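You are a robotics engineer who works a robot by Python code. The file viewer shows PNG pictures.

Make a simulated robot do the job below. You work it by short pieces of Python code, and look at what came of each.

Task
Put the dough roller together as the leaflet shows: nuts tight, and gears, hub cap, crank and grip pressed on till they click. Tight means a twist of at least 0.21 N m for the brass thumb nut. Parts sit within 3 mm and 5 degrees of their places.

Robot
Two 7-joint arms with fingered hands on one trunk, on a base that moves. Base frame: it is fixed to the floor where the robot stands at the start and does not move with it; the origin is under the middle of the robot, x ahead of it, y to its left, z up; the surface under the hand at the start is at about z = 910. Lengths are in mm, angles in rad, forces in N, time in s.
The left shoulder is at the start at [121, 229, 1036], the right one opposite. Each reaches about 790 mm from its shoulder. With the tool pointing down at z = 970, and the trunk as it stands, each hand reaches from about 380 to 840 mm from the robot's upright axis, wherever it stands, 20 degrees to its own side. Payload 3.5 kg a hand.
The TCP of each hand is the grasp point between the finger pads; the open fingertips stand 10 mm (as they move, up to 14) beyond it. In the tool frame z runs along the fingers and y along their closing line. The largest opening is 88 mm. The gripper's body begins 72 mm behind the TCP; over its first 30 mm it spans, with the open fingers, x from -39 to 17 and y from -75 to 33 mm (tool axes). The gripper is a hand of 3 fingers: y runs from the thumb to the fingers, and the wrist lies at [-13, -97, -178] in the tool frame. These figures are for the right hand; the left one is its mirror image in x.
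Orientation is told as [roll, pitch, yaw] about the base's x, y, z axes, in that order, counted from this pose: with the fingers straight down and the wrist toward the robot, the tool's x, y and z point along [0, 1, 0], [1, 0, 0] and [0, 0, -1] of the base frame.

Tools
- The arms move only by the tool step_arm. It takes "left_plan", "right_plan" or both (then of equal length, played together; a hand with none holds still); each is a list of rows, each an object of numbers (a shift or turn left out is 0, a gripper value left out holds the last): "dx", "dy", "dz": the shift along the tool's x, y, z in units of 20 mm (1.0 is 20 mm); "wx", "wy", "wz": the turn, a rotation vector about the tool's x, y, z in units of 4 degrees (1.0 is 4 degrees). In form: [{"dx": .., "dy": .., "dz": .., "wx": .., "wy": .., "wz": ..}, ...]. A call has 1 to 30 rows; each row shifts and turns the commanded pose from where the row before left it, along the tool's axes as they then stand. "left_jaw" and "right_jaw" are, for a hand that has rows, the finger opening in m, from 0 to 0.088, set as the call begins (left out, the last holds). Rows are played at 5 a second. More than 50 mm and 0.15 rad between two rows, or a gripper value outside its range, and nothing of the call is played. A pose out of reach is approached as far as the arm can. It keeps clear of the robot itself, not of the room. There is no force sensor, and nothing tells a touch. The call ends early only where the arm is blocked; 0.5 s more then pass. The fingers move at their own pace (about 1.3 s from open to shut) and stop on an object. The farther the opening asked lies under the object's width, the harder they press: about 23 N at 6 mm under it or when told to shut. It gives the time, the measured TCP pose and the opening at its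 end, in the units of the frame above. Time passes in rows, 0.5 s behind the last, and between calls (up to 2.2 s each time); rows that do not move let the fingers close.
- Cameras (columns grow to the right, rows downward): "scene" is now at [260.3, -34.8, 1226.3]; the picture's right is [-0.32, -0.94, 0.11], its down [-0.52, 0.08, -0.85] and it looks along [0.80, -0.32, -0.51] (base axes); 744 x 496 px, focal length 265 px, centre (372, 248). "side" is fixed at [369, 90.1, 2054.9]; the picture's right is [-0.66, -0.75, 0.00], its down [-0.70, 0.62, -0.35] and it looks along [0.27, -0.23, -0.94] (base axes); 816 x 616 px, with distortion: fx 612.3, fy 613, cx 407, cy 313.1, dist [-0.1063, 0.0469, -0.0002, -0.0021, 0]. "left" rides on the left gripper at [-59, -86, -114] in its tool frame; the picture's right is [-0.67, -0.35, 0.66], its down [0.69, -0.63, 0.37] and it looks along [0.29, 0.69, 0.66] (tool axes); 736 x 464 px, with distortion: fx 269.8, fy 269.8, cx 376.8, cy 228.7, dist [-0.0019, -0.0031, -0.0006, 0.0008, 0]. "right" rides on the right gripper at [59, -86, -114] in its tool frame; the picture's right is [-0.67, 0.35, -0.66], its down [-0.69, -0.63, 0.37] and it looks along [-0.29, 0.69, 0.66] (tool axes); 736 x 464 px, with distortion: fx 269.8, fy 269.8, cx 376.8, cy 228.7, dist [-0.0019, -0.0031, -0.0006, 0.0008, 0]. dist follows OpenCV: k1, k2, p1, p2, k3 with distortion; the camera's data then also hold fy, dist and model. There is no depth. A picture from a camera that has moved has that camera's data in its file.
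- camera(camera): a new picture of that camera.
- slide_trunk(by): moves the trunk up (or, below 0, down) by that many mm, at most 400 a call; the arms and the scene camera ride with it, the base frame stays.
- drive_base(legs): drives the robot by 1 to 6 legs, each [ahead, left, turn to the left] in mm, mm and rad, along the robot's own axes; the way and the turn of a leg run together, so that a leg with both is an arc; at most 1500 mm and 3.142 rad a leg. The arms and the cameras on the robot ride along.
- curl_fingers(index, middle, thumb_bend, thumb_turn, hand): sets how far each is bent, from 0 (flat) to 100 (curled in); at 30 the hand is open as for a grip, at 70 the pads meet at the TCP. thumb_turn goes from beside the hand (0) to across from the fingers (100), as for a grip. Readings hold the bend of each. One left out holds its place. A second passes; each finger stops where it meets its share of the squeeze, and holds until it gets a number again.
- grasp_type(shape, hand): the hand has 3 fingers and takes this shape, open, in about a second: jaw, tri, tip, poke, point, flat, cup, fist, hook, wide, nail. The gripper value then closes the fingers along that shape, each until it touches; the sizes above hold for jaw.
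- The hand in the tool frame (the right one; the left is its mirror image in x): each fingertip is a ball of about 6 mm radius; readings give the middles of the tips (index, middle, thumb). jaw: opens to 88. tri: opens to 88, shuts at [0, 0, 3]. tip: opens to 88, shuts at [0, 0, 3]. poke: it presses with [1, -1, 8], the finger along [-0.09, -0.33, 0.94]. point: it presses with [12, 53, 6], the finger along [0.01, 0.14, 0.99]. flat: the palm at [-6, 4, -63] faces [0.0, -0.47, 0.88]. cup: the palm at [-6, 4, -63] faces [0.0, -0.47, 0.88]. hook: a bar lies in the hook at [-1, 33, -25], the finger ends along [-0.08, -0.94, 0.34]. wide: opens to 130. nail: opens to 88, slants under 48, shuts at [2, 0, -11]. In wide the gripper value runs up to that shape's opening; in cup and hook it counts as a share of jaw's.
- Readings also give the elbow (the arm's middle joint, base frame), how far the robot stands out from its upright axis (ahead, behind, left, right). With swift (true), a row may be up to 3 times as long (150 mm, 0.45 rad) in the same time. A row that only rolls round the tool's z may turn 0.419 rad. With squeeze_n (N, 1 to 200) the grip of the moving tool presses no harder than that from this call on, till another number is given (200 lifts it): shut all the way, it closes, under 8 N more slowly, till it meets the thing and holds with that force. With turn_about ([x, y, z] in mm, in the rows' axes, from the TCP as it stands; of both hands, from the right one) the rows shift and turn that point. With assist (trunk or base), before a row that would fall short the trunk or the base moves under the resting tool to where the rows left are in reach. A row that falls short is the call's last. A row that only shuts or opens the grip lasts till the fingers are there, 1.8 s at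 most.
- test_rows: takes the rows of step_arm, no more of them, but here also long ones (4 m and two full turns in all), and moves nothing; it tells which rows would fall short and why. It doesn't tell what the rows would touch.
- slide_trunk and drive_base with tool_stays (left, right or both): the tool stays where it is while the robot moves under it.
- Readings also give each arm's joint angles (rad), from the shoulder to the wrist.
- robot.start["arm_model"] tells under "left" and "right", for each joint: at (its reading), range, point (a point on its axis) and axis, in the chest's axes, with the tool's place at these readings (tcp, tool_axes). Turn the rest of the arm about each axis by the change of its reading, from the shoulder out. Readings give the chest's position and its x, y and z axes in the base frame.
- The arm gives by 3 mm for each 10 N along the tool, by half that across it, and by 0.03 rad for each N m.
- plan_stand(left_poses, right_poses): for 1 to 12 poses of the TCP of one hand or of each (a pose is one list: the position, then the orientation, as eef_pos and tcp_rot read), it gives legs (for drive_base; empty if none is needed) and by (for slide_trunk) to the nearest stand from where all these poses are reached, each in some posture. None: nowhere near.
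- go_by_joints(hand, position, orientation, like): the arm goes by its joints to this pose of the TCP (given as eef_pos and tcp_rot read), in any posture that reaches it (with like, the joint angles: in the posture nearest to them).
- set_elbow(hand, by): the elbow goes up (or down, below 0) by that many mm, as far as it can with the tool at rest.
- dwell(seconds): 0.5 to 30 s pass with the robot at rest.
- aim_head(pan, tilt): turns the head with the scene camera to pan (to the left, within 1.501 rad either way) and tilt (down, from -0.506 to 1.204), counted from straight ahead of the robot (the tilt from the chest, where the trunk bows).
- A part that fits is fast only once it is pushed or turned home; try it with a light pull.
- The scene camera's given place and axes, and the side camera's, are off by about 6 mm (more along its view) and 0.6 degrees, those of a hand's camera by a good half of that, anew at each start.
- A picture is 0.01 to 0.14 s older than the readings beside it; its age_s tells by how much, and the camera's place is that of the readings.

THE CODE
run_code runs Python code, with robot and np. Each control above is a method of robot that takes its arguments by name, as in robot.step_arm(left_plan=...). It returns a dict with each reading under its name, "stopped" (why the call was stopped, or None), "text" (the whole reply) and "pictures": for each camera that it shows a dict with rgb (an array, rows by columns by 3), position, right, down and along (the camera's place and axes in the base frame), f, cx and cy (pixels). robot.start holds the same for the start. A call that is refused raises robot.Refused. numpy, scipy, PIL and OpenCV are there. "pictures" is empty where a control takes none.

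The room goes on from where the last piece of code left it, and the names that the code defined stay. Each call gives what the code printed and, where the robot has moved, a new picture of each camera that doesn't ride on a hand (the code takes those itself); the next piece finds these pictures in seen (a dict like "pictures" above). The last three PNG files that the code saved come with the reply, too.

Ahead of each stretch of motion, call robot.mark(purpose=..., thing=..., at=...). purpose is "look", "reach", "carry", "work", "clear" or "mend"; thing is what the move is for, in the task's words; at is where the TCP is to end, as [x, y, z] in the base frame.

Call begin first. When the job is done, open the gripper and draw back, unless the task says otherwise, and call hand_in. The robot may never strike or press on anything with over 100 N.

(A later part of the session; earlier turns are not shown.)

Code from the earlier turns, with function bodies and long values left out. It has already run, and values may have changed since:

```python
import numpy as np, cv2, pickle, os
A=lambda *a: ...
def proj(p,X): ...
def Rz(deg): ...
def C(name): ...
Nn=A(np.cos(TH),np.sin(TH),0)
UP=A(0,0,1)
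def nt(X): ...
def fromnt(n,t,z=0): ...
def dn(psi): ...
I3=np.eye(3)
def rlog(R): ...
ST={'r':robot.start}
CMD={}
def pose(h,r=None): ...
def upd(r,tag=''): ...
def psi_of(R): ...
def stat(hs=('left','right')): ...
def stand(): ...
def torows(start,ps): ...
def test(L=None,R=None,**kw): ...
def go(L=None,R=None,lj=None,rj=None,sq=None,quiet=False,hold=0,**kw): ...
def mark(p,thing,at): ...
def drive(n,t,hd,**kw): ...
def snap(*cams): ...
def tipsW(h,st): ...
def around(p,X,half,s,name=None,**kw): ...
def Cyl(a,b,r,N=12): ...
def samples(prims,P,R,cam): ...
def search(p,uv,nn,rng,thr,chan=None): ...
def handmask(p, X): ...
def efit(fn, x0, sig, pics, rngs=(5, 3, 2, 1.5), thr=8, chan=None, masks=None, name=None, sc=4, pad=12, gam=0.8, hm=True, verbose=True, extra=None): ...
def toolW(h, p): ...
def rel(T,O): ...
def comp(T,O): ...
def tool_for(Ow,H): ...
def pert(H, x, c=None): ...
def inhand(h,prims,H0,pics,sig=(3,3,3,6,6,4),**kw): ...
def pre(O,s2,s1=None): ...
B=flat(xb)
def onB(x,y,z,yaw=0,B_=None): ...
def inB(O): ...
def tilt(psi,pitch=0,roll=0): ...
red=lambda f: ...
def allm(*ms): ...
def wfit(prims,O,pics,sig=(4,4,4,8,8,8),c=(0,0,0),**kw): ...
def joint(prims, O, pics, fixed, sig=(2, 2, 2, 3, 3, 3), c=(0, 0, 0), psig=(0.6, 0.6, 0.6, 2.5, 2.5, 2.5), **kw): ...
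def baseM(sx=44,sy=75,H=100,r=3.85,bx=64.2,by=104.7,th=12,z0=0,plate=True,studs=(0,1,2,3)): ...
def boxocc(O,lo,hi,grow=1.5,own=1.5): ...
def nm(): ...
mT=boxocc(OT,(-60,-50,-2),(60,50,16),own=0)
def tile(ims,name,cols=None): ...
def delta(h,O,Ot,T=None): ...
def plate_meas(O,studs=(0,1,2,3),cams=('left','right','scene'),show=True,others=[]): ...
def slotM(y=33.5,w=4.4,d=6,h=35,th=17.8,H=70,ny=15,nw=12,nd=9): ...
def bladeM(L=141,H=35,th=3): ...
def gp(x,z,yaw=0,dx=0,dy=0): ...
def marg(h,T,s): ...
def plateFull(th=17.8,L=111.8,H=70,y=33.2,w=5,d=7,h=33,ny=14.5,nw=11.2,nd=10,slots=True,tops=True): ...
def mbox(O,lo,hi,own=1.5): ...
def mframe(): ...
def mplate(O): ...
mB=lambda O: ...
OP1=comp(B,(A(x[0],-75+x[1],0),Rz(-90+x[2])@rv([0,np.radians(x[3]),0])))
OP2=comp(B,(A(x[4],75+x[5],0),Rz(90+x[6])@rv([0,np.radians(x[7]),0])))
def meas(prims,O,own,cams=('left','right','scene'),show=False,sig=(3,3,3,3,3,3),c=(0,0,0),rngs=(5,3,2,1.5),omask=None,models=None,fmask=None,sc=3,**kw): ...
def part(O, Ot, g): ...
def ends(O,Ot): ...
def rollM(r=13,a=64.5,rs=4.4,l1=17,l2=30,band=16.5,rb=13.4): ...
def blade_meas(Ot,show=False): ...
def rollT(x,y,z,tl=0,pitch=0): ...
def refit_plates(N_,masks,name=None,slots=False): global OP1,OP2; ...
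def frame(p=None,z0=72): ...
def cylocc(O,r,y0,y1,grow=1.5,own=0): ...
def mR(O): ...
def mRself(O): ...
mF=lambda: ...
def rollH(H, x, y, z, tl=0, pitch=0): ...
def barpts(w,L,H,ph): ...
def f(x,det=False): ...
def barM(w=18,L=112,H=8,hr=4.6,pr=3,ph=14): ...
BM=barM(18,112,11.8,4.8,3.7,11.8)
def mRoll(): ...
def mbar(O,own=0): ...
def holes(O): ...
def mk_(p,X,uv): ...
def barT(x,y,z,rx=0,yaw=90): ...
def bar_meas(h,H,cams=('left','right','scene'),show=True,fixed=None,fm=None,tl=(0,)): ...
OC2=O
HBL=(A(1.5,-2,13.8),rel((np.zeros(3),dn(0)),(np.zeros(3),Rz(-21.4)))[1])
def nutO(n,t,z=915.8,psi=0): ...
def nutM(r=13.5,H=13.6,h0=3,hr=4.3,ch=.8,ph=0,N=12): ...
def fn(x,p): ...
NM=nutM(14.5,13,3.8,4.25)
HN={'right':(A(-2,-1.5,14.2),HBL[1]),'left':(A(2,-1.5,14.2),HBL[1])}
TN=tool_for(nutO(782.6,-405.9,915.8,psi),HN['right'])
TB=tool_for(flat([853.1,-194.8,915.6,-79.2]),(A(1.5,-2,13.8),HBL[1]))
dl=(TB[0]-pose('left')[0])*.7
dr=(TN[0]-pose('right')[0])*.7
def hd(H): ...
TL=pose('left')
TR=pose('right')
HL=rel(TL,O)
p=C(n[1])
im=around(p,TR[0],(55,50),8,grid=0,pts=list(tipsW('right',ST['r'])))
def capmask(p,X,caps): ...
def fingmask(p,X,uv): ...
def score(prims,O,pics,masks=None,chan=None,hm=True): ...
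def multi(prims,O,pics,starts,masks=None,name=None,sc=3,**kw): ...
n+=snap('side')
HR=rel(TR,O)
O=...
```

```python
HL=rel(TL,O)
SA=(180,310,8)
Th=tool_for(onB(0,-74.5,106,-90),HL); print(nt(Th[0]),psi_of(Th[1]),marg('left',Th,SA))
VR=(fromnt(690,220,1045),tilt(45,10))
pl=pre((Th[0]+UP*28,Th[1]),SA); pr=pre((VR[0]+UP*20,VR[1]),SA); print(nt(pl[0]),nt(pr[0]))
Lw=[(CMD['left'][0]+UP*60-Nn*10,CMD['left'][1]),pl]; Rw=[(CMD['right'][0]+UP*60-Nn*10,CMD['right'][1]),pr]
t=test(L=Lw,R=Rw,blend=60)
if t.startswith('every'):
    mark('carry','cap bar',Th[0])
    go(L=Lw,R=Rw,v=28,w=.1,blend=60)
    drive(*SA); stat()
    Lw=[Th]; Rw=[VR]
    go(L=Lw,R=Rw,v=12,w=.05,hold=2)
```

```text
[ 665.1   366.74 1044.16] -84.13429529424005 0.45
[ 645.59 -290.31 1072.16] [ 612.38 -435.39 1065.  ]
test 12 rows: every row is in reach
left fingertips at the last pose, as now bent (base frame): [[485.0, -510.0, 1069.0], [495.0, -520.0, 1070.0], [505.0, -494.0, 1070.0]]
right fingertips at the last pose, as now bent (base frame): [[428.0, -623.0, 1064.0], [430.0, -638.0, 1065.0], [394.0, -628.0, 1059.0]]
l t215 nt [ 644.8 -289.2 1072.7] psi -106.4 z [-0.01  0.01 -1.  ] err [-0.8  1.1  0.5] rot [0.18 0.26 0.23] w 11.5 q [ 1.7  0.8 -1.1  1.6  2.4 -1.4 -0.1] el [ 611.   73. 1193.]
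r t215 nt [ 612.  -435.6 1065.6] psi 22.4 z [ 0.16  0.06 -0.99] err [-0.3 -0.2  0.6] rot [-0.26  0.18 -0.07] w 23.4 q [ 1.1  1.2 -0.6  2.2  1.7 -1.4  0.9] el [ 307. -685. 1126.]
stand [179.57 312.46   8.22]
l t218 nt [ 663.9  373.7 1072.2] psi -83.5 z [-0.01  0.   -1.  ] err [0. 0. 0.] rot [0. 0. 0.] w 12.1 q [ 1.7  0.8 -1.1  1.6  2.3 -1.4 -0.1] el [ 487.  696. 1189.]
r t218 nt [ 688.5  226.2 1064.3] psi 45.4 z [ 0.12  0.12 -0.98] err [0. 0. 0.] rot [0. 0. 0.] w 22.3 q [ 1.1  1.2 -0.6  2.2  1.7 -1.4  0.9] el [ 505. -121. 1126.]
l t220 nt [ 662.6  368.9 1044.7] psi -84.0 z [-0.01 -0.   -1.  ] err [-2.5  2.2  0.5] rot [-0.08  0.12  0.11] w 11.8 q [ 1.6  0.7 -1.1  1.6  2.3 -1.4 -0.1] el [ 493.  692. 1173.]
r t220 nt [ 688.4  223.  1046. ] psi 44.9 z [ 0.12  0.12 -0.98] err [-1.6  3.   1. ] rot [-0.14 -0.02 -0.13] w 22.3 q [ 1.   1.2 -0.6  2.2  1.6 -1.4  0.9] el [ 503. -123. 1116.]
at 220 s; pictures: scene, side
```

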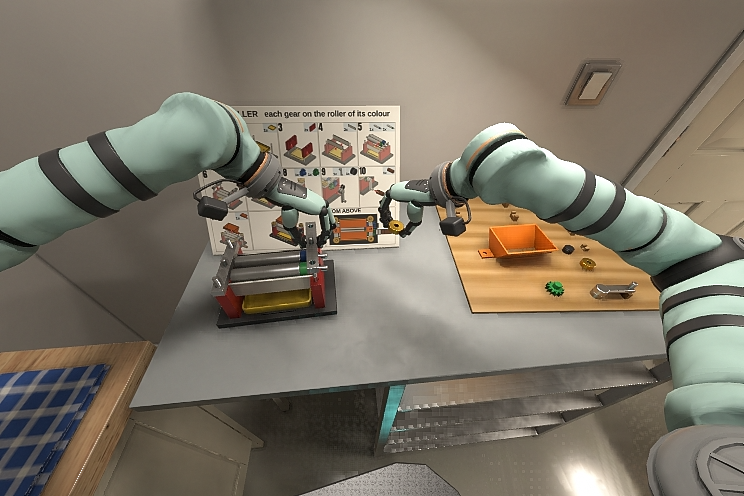

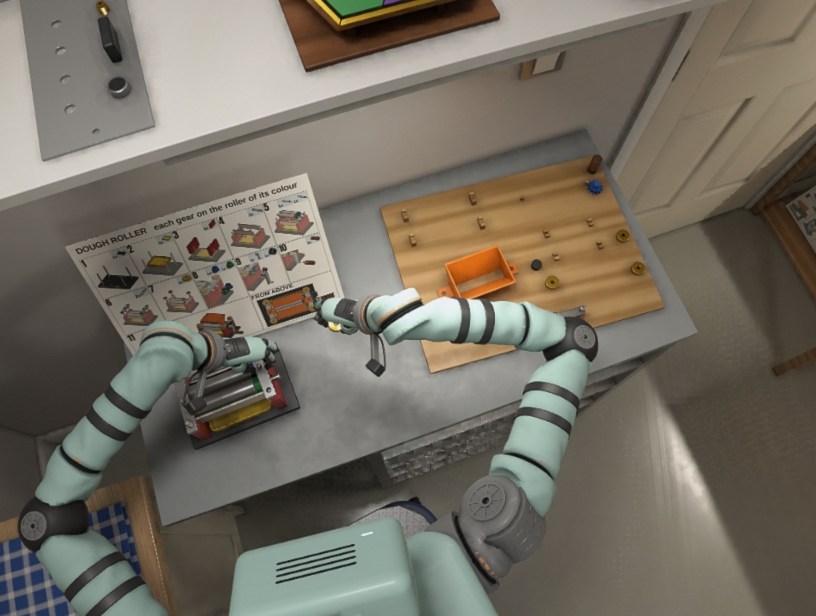

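```python
STUD={'FL':A(-44.1,75.9),'BL':A(44,75.4),'FR':A(-44.1,-74.2),'BR':A(44,-74.6)}
def studM(k,z0=72,top=101,r=3.8): 
    x,y=STUD[k]; return [Cyl((x,y,z0+2),(x,y,top-3),r,N=12)]
def frame(p=None):
    return [(plateFull(slots=False),*OP1),(plateFull(slots=False,tops=False),*OP2),(BM,*OC2),(studM('FL',83)+studM('BL',83)+studM('FR')+studM('BR'),*B)]
def mframe(): return allm(mplate(OP1),mplate(OP2),mT,boxocc(OC2,(-9,-56,0),(9,56,12)))
O,H_,n=bar_meas('left',HL,tl=(0,-3,3))
def fitstud(k,pics,mask,z0=74,name=None):
    fn=lambda x,p:[([Cyl((x[0],x[1],z0),(x[0],x[1],98),x[2],N=18)],*B)]
    return efit(fn,[*STUD[k],3.8],[1,1,.3],pics,rngs=(2,1.5,1.2),masks=mask,thr=5,name=name,sc=2.5)
mk_=allm(mframe(),mRoll(),boxocc(O,(-9,-56,-1),(9,56,13),own=0))
xs=[fitstud(k,n,mk_,name=nm()) for k in('FR','BR')]
```

```text
['left77', 'right77', 'scene77']
[[-1.0, 0.4, -1.0, 2.5, 4.2, 1.6], [-0.0, 0.4, -1.6, 4.4, 2.8, -2.7], [-0.4, -0.3, 0.8, 1.0, 1.3, -0.2]]
  scores [222, 221, 219, 219, 171, 169, 162, 158, 158, 157, 156, 152, 141, 119, 107]
fit [-0.04  0.01 -0.03  0.    0.21  0.02] sd [0.09 0.05 0.05 0.07 0.35 0.09]  left77 64/85 0.25 right77 86/135 0.35 scene77 119/141 0.30
inB [ -4.17 -73.82 107.04] rx,ry,yaw [ -0.13   0.84 -87.56] holes [[39.8, -71.9, 106.9], [-48.1, -75.7, 107.1]] in hand [-1.9 -2.7 14. ]
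fit [-44.29 -74.55   3.88] sd [0.05 0.16 0.04]  left77 13/20 0.24 right77 27/34 0.17 scene77 10/15 0.16
fit [ 43.8  -73.96   3.17] sd [0.1  0.11 0.07]  left77 9/11 0.23 right77 33/35 0.14 scene77 0/0 0.00
at 220 s; pictures: v71.png, v72.png, v73.png
```

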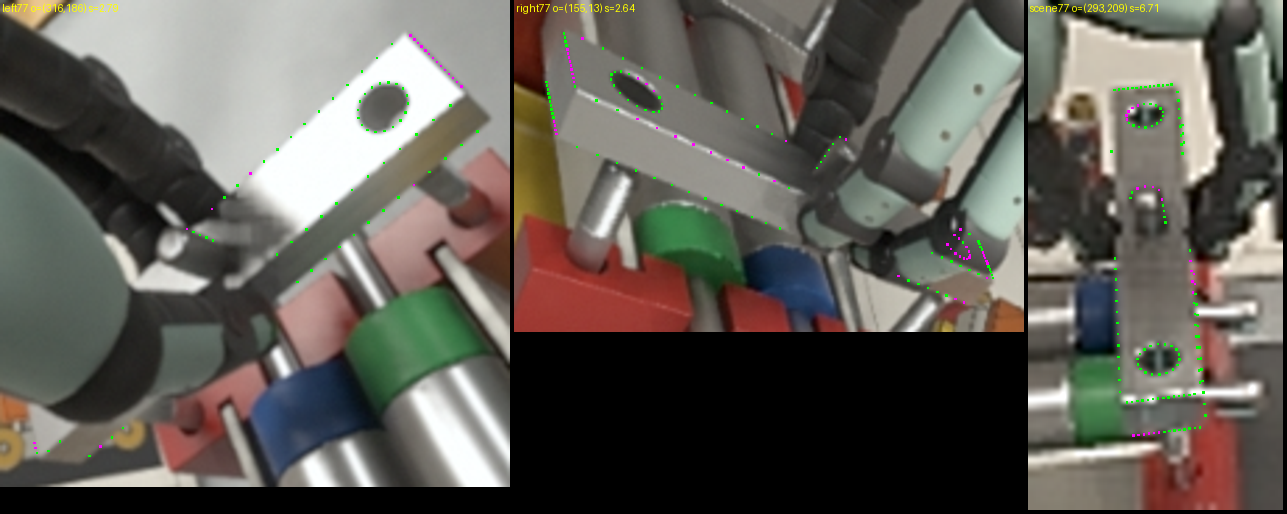

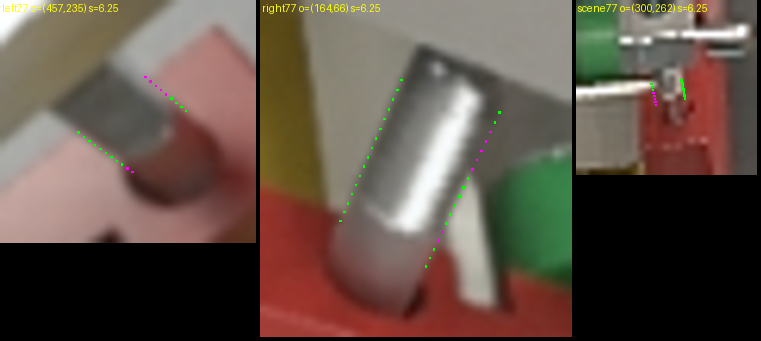

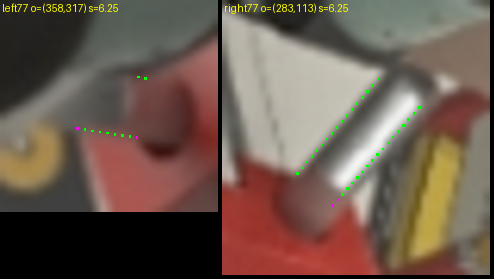

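```python
STUD['FR']=A(-44.2,-74.4); STUD['BR']=A(43.9,-74.3)
HL=H_
def aim(h,O,Ot,keep=1.0):
    P,R=CMD[h]; Pm=pose(h)[0]; dR=Ot[1]@O[1].T
    return Ot[0]+dR@(Pm-O[0])+keep*(P-Pm),dR@R
Ot=barT(-.15,-74.35,103,0,-90)
T=aim('left',O,Ot,.35); print(nt(T[0]-CMD['left'][0]))
go(L=[T],v=3,w=.02,hold=1)
O,H_,n=bar_meas('left',HL,show=False)
```

```text
[ 2.26  1.19 -3.65]
l t221 nt [ 667.1  369.7 1041.6] psi -86.3 z [-0.01 -0.01 -1.  ] err [-0.3  1.8  1.1] rot [0.09 0.02 0.26] w 11.2 q [ 1.6  0.7 -1.1  1.6  2.3 -1.4 -0.1] el [ 494.  688. 1168.]
['left78', 'right78', 'scene78']
[[-1.2, -0.1, 0.4, 0.2, 5.3, 0.3], [0.1, -0.1, -0.2, 6.1, 1.4, -1.8], [-0.3, -0.2, 0.7, 1.5, 1.3, -0.7]]
  scores [246, 246, 246, 245, 245]
fit [-0.03  0.    0.06  0.09 -0.09  0.06] sd [0.08 0.05 0.06 0.08 0.33 0.08]  left78 86/90 0.25 right78 89/140 0.36 scene78 120/145 0.31
inB [ -0.7  -72.85 103.7 ] rx,ry,yaw [  0.02  -0.7  -90.6 ] holes [[43.3, -73.3, 103.7], [-44.7, -72.4, 103.7]] in hand [-3.1 -3.2 14.2]
at 221 s; pictures: scene, side
```

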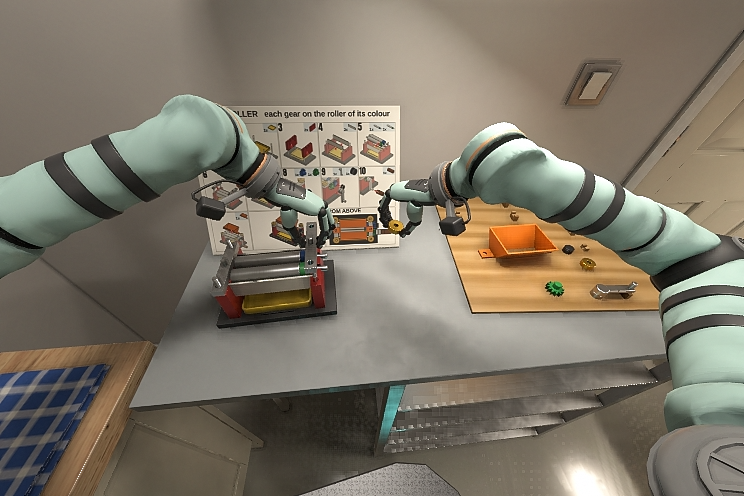

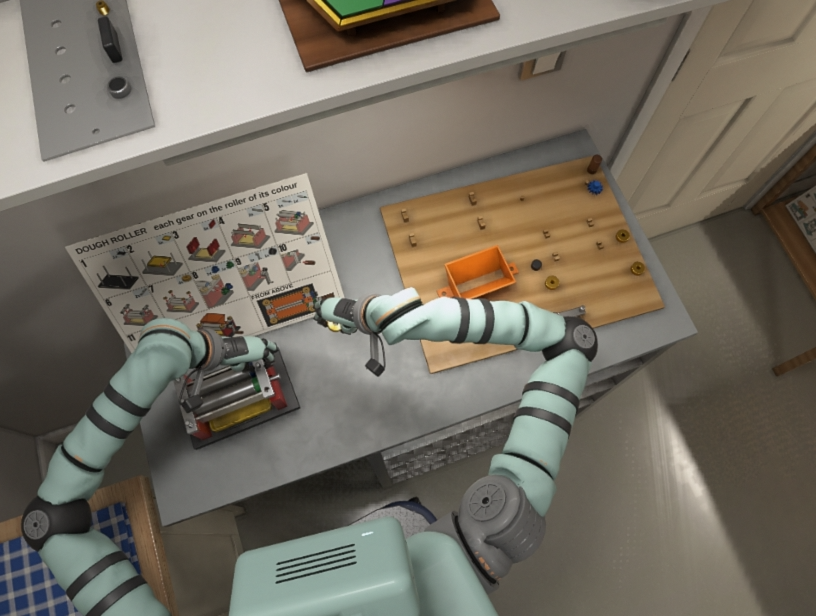

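```python
HL=H_
Ot=barT(-.15,-74.35,101.8,0,-90.1)
T=aim('left',O,Ot,.7); print(nt(T[0]-CMD['left'][0]))
go(L=[T],v=2,w=.02,hold=1)
O,H_,n=bar_meas('left',HL,show=False)
```

```text
[ 0.58 -1.08 -1.61]
l t222 nt [ 666.6  369.4 1039.4] psi -86.3 z [-0.01 -0.01 -1.  ] err [-1.4  2.5  0.5] rot [-0.09 -0.05 -0.18] w 11.1 q [ 1.6  0.7 -1.1  1.5  2.3 -1.4 -0.1] el [ 493.  688. 1169.]
['left79', 'right79', 'scene79']
[[-1.0, -1.0, -1.7, -0.5, 4.2, -2.9], [0.1, -0.2, -0.2, 6.1, 1.5, -1.7], [-0.2, -0.3, 0.7, 1.4, 1.4, -0.1]]
  scores [213, 213, 213, 211, 209]
fit [ 0.02  0.03  0.    0.   -0.1   0.  ] sd [0.09 0.06 0.06 0.08 0.34 0.08]  left79 49/89 0.29 right79 100/139 0.38 scene79 126/147 0.36
inB [ -0.29 -73.02 102.04] rx,ry,yaw [  0.09  -0.21 -90.91] holes [[43.7, -73.7, 102.1], [-44.3, -72.3, 102.0]] in hand [-2.2 -3.2 13.7]
at 222 s; pictures: scene, side
```

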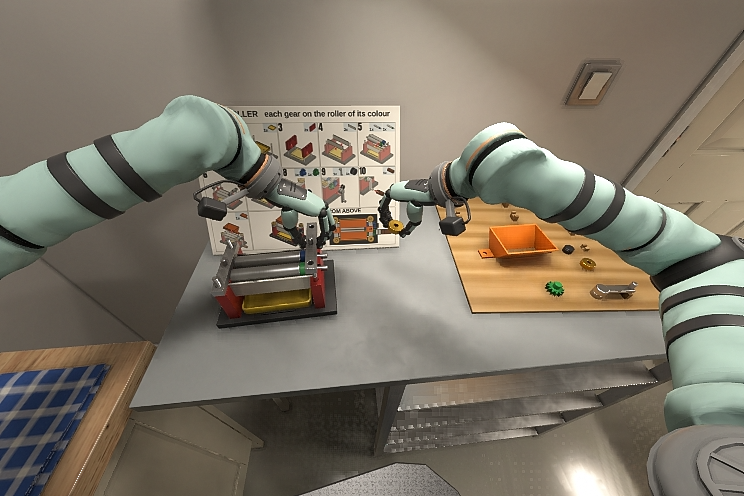

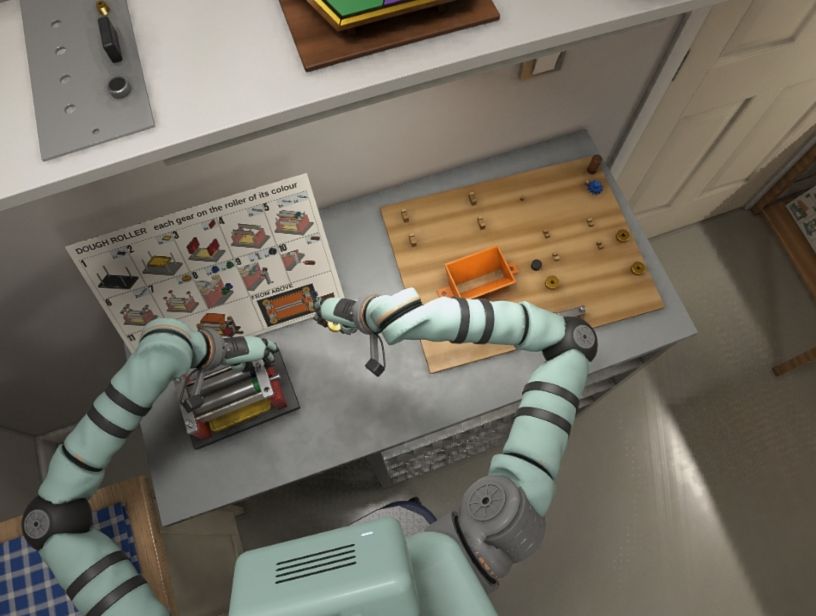

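```python
HL=H_
Ot=barT(-.15,-74.3,101.6,0,-90.15)
T=aim('left',O,Ot,1); print(nt(T[0]-CMD['left'][0]))
go(L=[T],v=2,w=.02,hold=1)
O,H_,n=bar_meas('left',HL,show=True)
```

```text
[ 0.27 -1.28 -0.46]
l t223 nt [ 667.7  367.4 1039.6] psi -85.5 z [-0.01 -0.   -1.  ] err [-0.5  1.9  1.2] rot [-0.13 -0.08 -0.14] w 11.1 q [ 1.6  0.7 -1.1  1.5  2.3 -1.4 -0.1] el [ 491.  689. 1171.]
['left80', 'right80', 'scene80']
[[-1.2, 0.8, 0.1, 2.5, 5.8, 1.7], [0.2, -0.0, -0.2, 5.4, 2.1, -1.7], [-0.3, -0.2, 0.7, 1.2, 1.3, -0.1]]
  scores [241, 241, 240, 240, 240]
fit [ 0.02 -0.01 -0.02 -0.03 -0.07 -0.02] sd [0.09 0.05 0.05 0.07 0.35 0.08]  left80 72/89 0.31 right80 87/136 0.32 scene80 135/148 0.34
inB [  0.25 -74.86 101.68] rx,ry,yaw [ -0.28   0.02 -89.91] holes [[44.3, -74.8, 101.5], [-43.7, -74.9, 101.9]] in hand [-2.5 -3.4 14.2]
at 223 s; pictures: scene, side, v74.png
```

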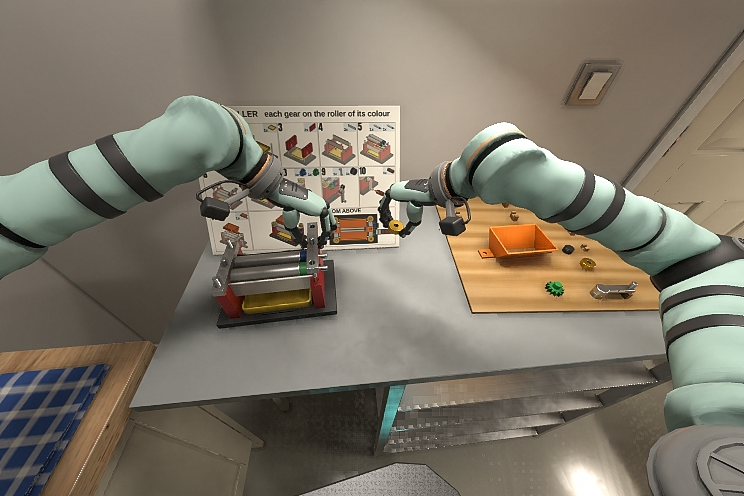

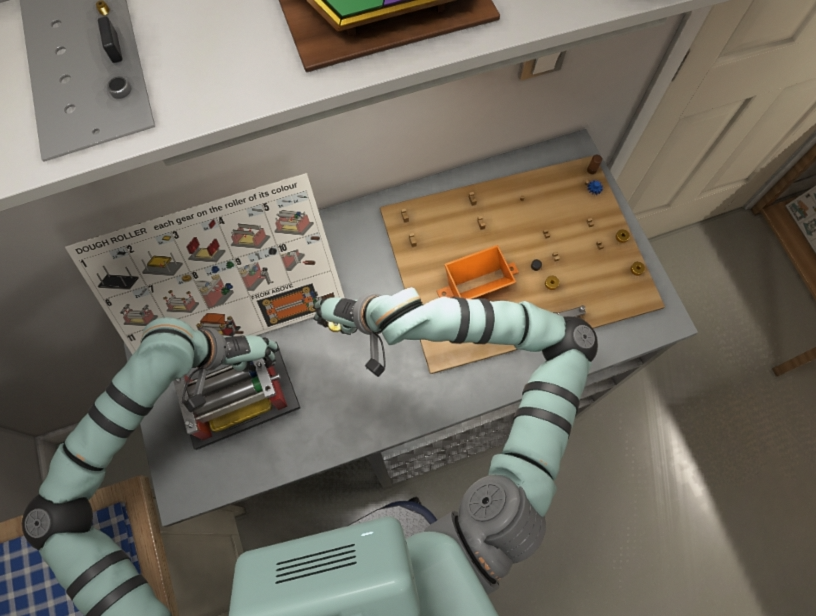

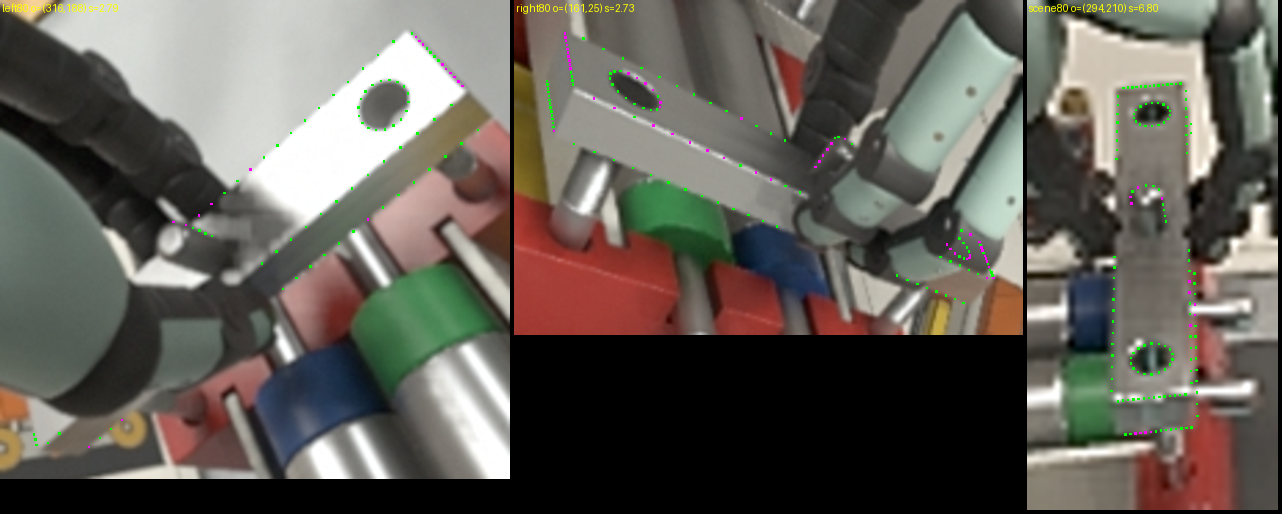

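```python
HL=H_
T=aim('left',O,barT(0,-74.55,96.7,0,-90),1)
go(L=[T],v=2.5,w=.02)
O,H_,n=bar_meas('left',HL,show=False,tl=(0,-4,4))
```

```text
l t224 nt [ 666.9  366.5 1033.7] psi -85.5 z [-0.01 -0.   -1.  ] err [-0.9  0.7  0.2] rot [-0.17  0.14 -0.11] w 10.6 q [ 1.6  0.7 -1.1  1.6  2.3 -1.4 -0.1] el [ 494.  687. 1168.]
['left81', 'right81', 'scene81']
[[0.3, -0.2, -1.2, 0.7, -0.3, -1.3], [0.0, -0.1, -0.2, 5.6, 1.4, -1.5], [-0.6, -0.4, 0.9, 1.6, 1.1, -0.6]]
  scores [208, 207, 204, 203, 203, 203, 200, 198, 196, 192, 174, 166, 160, 130, 122]
fit [ 0.04  0.01  0.05  0.06 -0.23 -0.01] sd [0.09 0.07 0.06 0.09 0.37 0.09]  left81 53/90 0.30 right81 87/136 0.35 scene81 128/145 0.38
inB [ -0.47 -75.3   95.88] rx,ry,yaw [ -0.19   0.29 -91.17] holes [[43.5, -76.2, 95.7], [-44.5, -74.4, 96.0]] in hand [-2.5 -3.8 14.1]
at 224 s; pictures: scene, side
```

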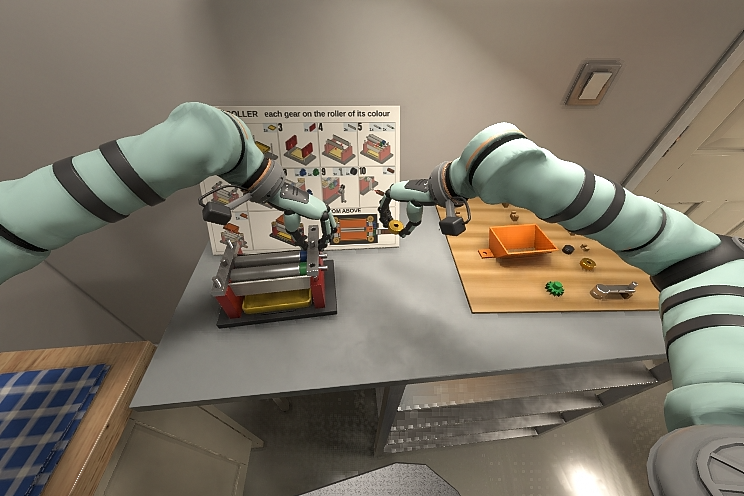

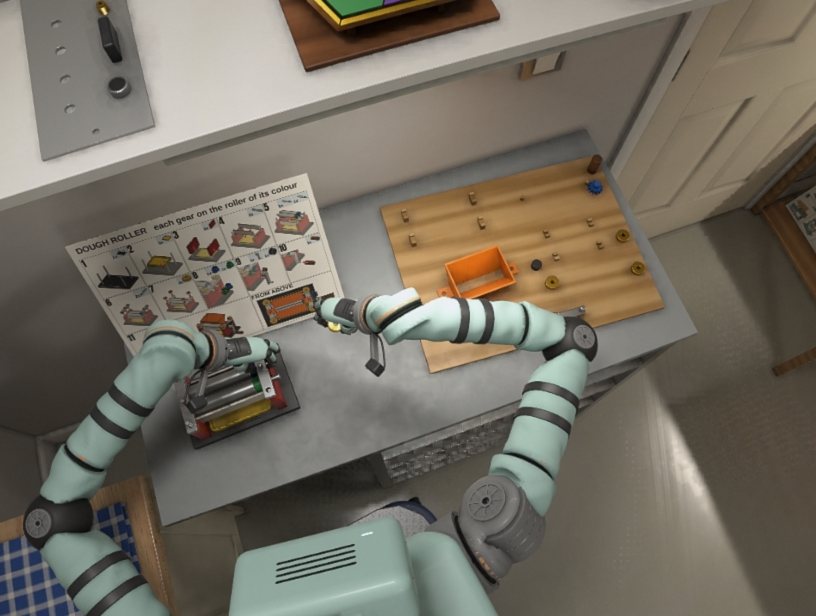

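```python
HL=H_
T=aim('left',O,barT(-.3,-74.9,77.3,0,-90.5),1)
go(L=[T],v=6,w=.02)
P,R=CMD['left']
mark('clear','cap bar',P+UP*45)
rows=torows(CMD['left'],[(P,R),(P+UP*1,R),(P+UP*5,R),(P+UP*15,R),(P+UP*30,R),(P+UP*45,R)])
upd(robot.step_arm(left_plan=rows,left_jaw=0.044),'open'); CMD['left']=(P+UP*45,R); stat('left')
O,H_,n=bar_meas('left',rel(pose('left'),barT(0,-74.4,70,0,-90)))
OC1=O
def studP(k,z): return onB(*STUD[k],z)[0]
s=stand()
for h,rg in(('right',range(-90,181,15)),('left',range(-180,91,15))):
    print(h,'   ',' '.join('%4d'%p for p in rg))
    for k in STUD: print('  ',k,'  ',' '.join('%4.1f'%max(-1,marg(h,(studP(k,100),dn(p)),s)) for p in rg))
```

```text
l t226 nt [ 666.2  367.9 1015.8] psi -85.0 z [ 0. -0. -1.] err [-1.8  1.6  0.9] rot [ 0.09 -0.06 -0.26] w 11.5 q [ 1.6  0.7 -1.1  1.6  2.2 -1.3 -0.1] el [ 493.  692. 1154.]
l t228 nt [ 667.2  367.5 1060. ] psi -85.0 z [ 0. -0. -1.] err [-0.8  1.1  0.1] rot [ 0.09 -0.06 -0.26] w 43.0 q [ 1.6  0.7 -1.1  1.5  2.3 -1.4 -0.1] el [ 493.  687. 1182.]
['left82', 'right82', 'scene82']
[[-1.2, 0.5, -0.0, 1.7, 4.4, -0.9], [0.0, 0.1, 0.5, 4.4, 2.2, -1.9], [-0.4, -0.3, 0.6, 1.8, 1.0, -0.4]]
  scores [312, 221, 201, 171, 168]
fit [-0.02  0.    0.02  0.02  0.12 -0.  ] sd [0.08 0.05 0.06 0.08 0.37 0.08]  left82 87/107 0.33 right82 149/184 0.28 scene82 136/154 0.28
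inB [ -0.27 -73.59  75.58] rx,ry,yaw [  0.13   8.94 -90.23] holes [[43.7, -73.8, 75.7], [-44.3, -73.4, 75.5]] in hand [-2.8 -4.8 60.7]
right      -90  -75  -60  -45  -30  -15    0   15   30   45   60   75   90  105  120  135  150  165  180
   FL    -1.0 -1.0 -1.0  0.1  0.2  0.4  0.6  0.7  0.8  0.8  0.9  0.9  0.8  0.6  0.4  0.3  0.2 -1.0 -1.0
   BL    -1.0 -1.0 -1.0 -1.0  0.4  0.5  0.6  0.7  0.8  0.8  0.8  0.8  0.6  0.4 -1.0 -1.0 -1.0 -1.0 -1.0
   FR    -1.0 -1.0  0.0  0.1  0.1  0.3  0.5  0.4  0.4  0.4  0.5  0.5  0.6  0.5  0.3  0.2  0.1 -1.0 -1.0
   BR    -1.0 -1.0  0.1  0.2  0.3  0.5  0.8  0.7  0.7  0.8  0.8  0.8  0.5  0.3  0.2  0.1  0.0 -1.0 -1.0
left     -180 -165 -150 -135 -120 -105  -90  -75  -60  -45  -30  -15    0   15   30   45   60   75   90
   FL    -1.0 -1.0 -1.0 -1.0  0.0  0.1  0.3  0.4  0.5  0.4  0.3  0.3  0.2  0.3  0.3  0.2  0.0  0.0  0.0
   BL    -1.0 -1.0 -1.0 -1.0  0.0  0.1  0.2  0.4  0.6  0.8  0.7  0.6  0.6  0.6  0.7  0.4  0.2  0.1  0.0
   FR    -1.0 -1.0 -1.0  0.1  0.2  0.3  0.5  0.7  0.6  0.5  0.5  0.4  0.5  0.5  0.3  0.1  0.1  0.0 -1.0
   BR    -1.0 -1.0 -1.0  0.1  0.1  0.2  0.4  0.5  0.8  0.9  0.8  0.8  0.8  0.8  0.6  0.3  0.2  0.1 -1.0
at 229 s; pictures: scene, side, v75.png
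```

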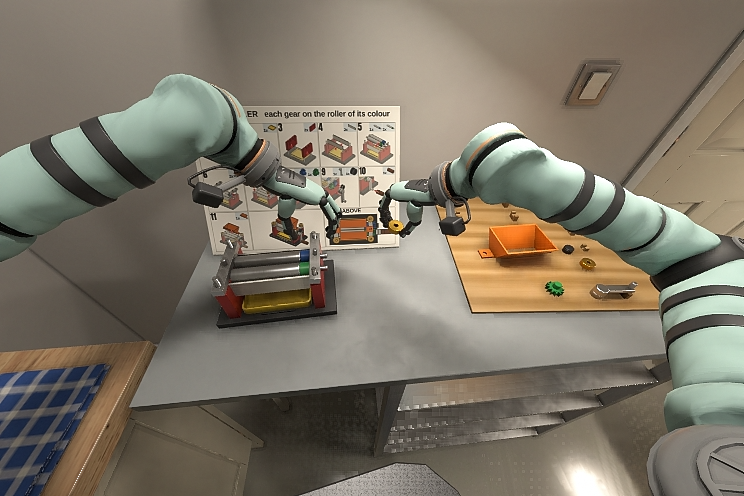

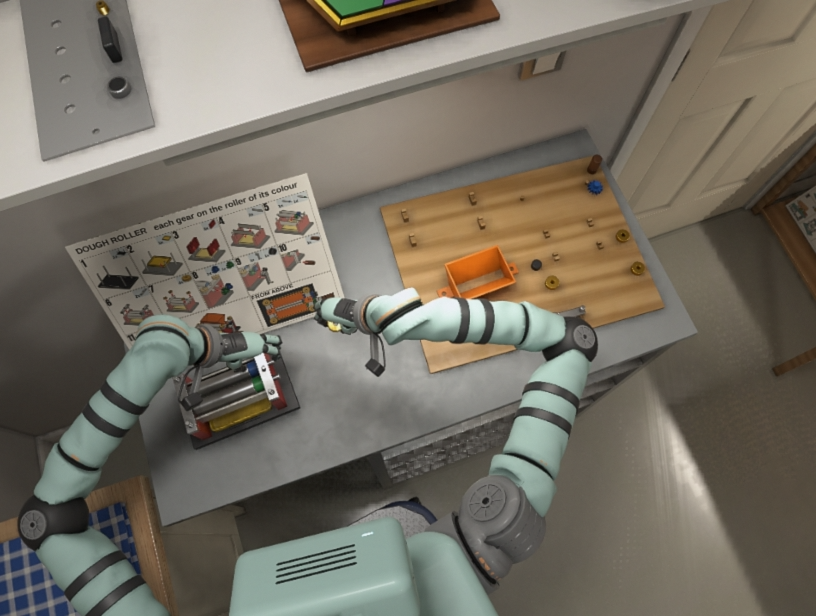

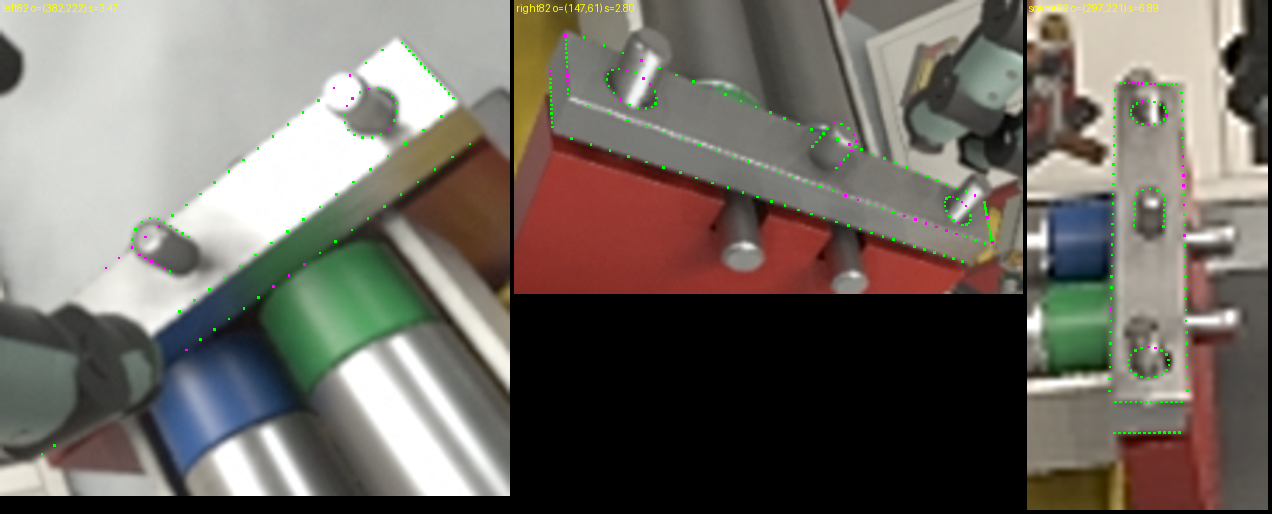

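```python
Rp=B[1]@Rz(21.4)@tilt(-90,-25)
print(B[1].T@Rp)
tipm=A(2,41,2.5)
def tip_at(x,y,z,tipm=tipm,Rp=Rp): return onB(x,y,z)[0]-Rp@tipm,Rp
T0=tip_at(0,-110,95); T1=tip_at(0,-107,65)
print(inB(T1),marg('left',T1,stand()), B[1].T@(T1[0]+Rp@A(0,-42,2)-B[0]))
t=test(L=[T0,T1])
if t.startswith('every'):
    mark('mend','cap bar',T1[0])
    go(L=[T0,T1],lj=70,v=14,w=.09,hold=1)
    print([(B[1].T@(q-B[0])).round(1) for q in tipsW('left',ST['r'])])
    n=snap('left','right','scene')
    tile([around(C(n[0]),onB(0,-95,64)[0],(100,90),4,grid=0),around(C(n[1]),onB(0,-95,64)[0],(90,80),4,grid=0),around(C(n[2]),onB(0,-95,64)[0],(40,40),9,grid=0)],nm(),2)
```

```text
[[ 1.   -0.    0.  ]
 [-0.   -0.91  0.42]
 [ 0.   -0.42 -0.91]]
inB [ -2.   -70.9   84.59] rx,ry,yaw [-155.    0.   -0.] 0.52 [ -2.   -31.99 100.53]
test 7 rows: every row is in reach
left fingertips at the last pose, as now bent (base frame): [[739.0, 89.0, 994.0], [753.0, 84.0, 994.0], [761.0, 136.0, 1018.0]]
l t231 nt [ 661.1  376.6 1008.6] psi -87.1 z [-0.03  0.42 -0.91] err [-1.3  2.2  0.3] rot [-0.2   0.2   0.12] w 72.3 q [ 1.8  0.6 -1.3  1.4  2.3 -1.7  0.1] el [ 512.  634. 1208.]
[array([  -8.5, -103.7,   64.8]), array([   5.4, -104.1,   63.8]), array([ -2.8, -29.6,  99.5])]
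['left83', 'right83', 'scene83']
left83 origin (270, 153) s 4
right83 origin (157, 76) s 4
scene83 origin (286, 221) s 9
at 231 s; pictures: scene, side, v76.png
```

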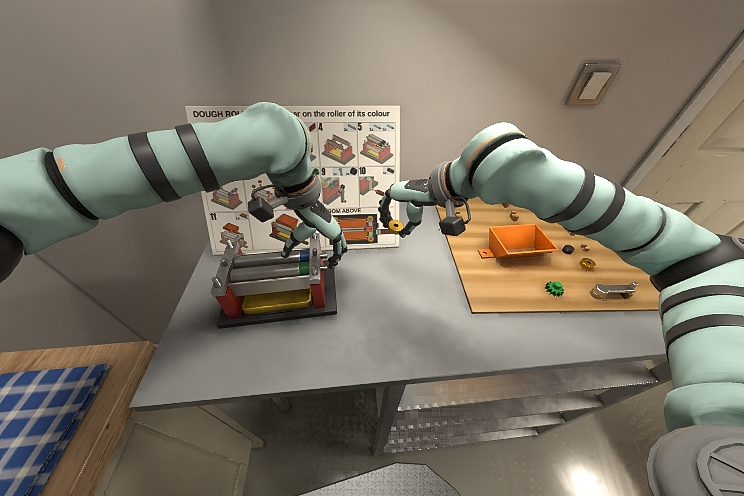

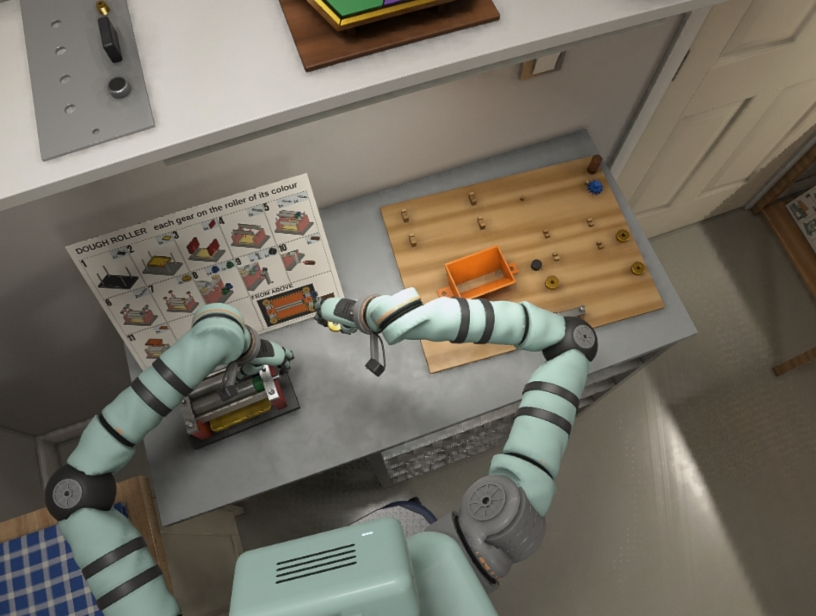

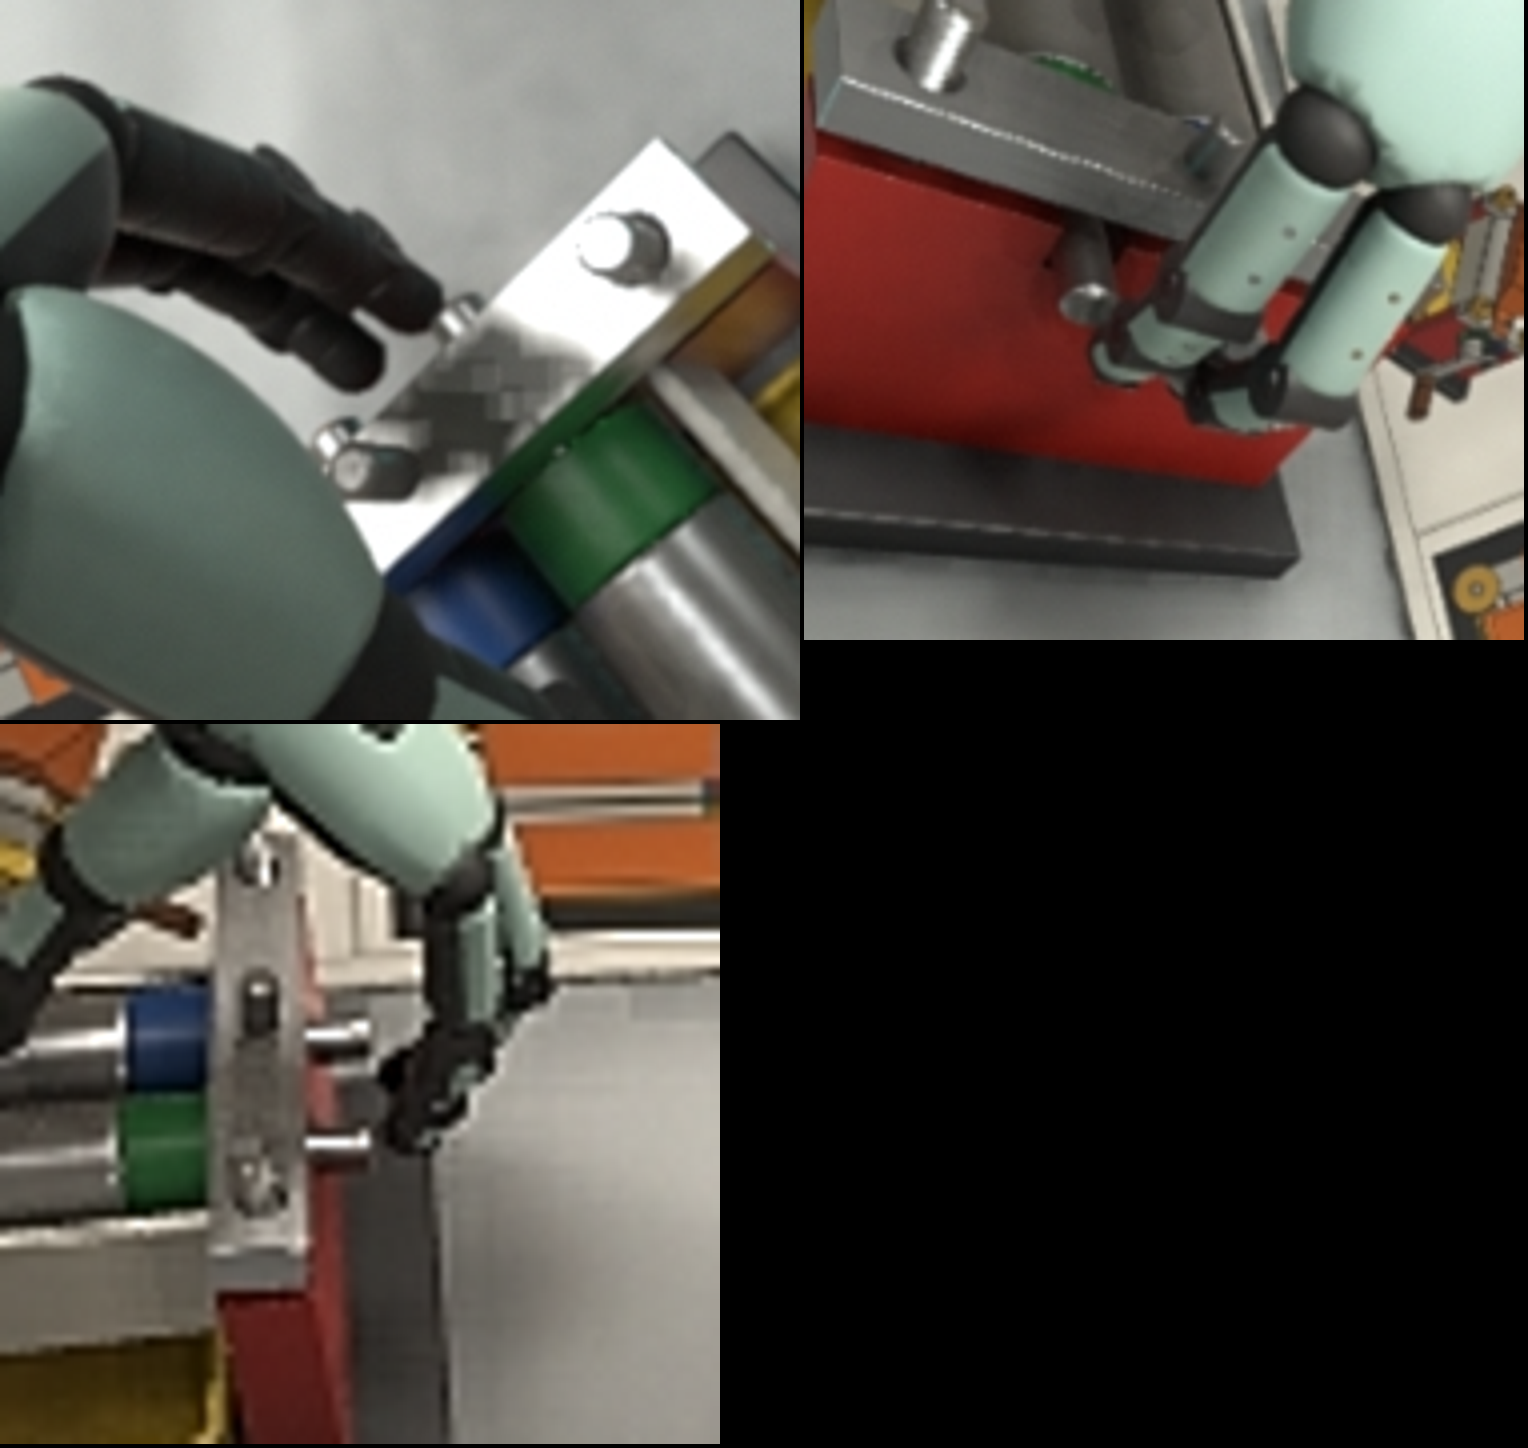

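```python
P,R=CMD['left']; ex,ey=B[1][:,0],B[1][:,1]
mark('mend','rollers',P+ex*3.3+ey*6.5)
go(L=[(P+ex*3.3+ey*1,R),(P+ex*3.3+ey*6.5,R)],v=2,blend=0,hold=1)
print([(B[1].T@(q-B[0])).round(1) for q in tipsW('left',ST['r'])])
O,H_,n=bar_meas('left',rel(pose('left'),barT(0,-74.4,70.2,0,-90)))
```

```text
l t233 nt [ 663.9  381.  1008.1] psi -87.1 z [-0.03  0.42 -0.91] err [-1.4 -0.1 -0.2] rot [-0.32  0.19  0.12] w 71.9 q [ 1.8  0.6 -1.3  1.4  2.3 -1.7  0.1] el [ 511.  636. 1204.]
[array([  -5.9, -100.5,   65.1]), array([   8.5, -101.1,   64.6]), array([  0.2, -25.3,  98.9])]
['left84', 'right84', 'scene84']
[[-1.4, 0.0, 0.3, -0.3, 4.7, -0.9], [-0.3, -0.2, 0.5, 4.4, 0.9, -2.2], [-0.4, -0.1, 0.5, 1.6, 1.2, -1.6]]
  scores [257, 248, 248, 248, 248]
fit [ 0.    0.01  0.03  0.05  0.04 -0.01] sd [0.09 0.06 0.11 0.18 0.39 0.09]  left84 79/111 0.31 right84 93/115 0.32 scene84 146/174 0.33
inB [ -0.48 -75.2   70.02] rx,ry,yaw [ -0.21   1.27 -90.24] holes [[43.5, -75.4, 69.9], [-44.5, -75.0, 70.2]] in hand [-0.3 15.8  8.6]
at 233 s; pictures: scene, side, v77.png
```

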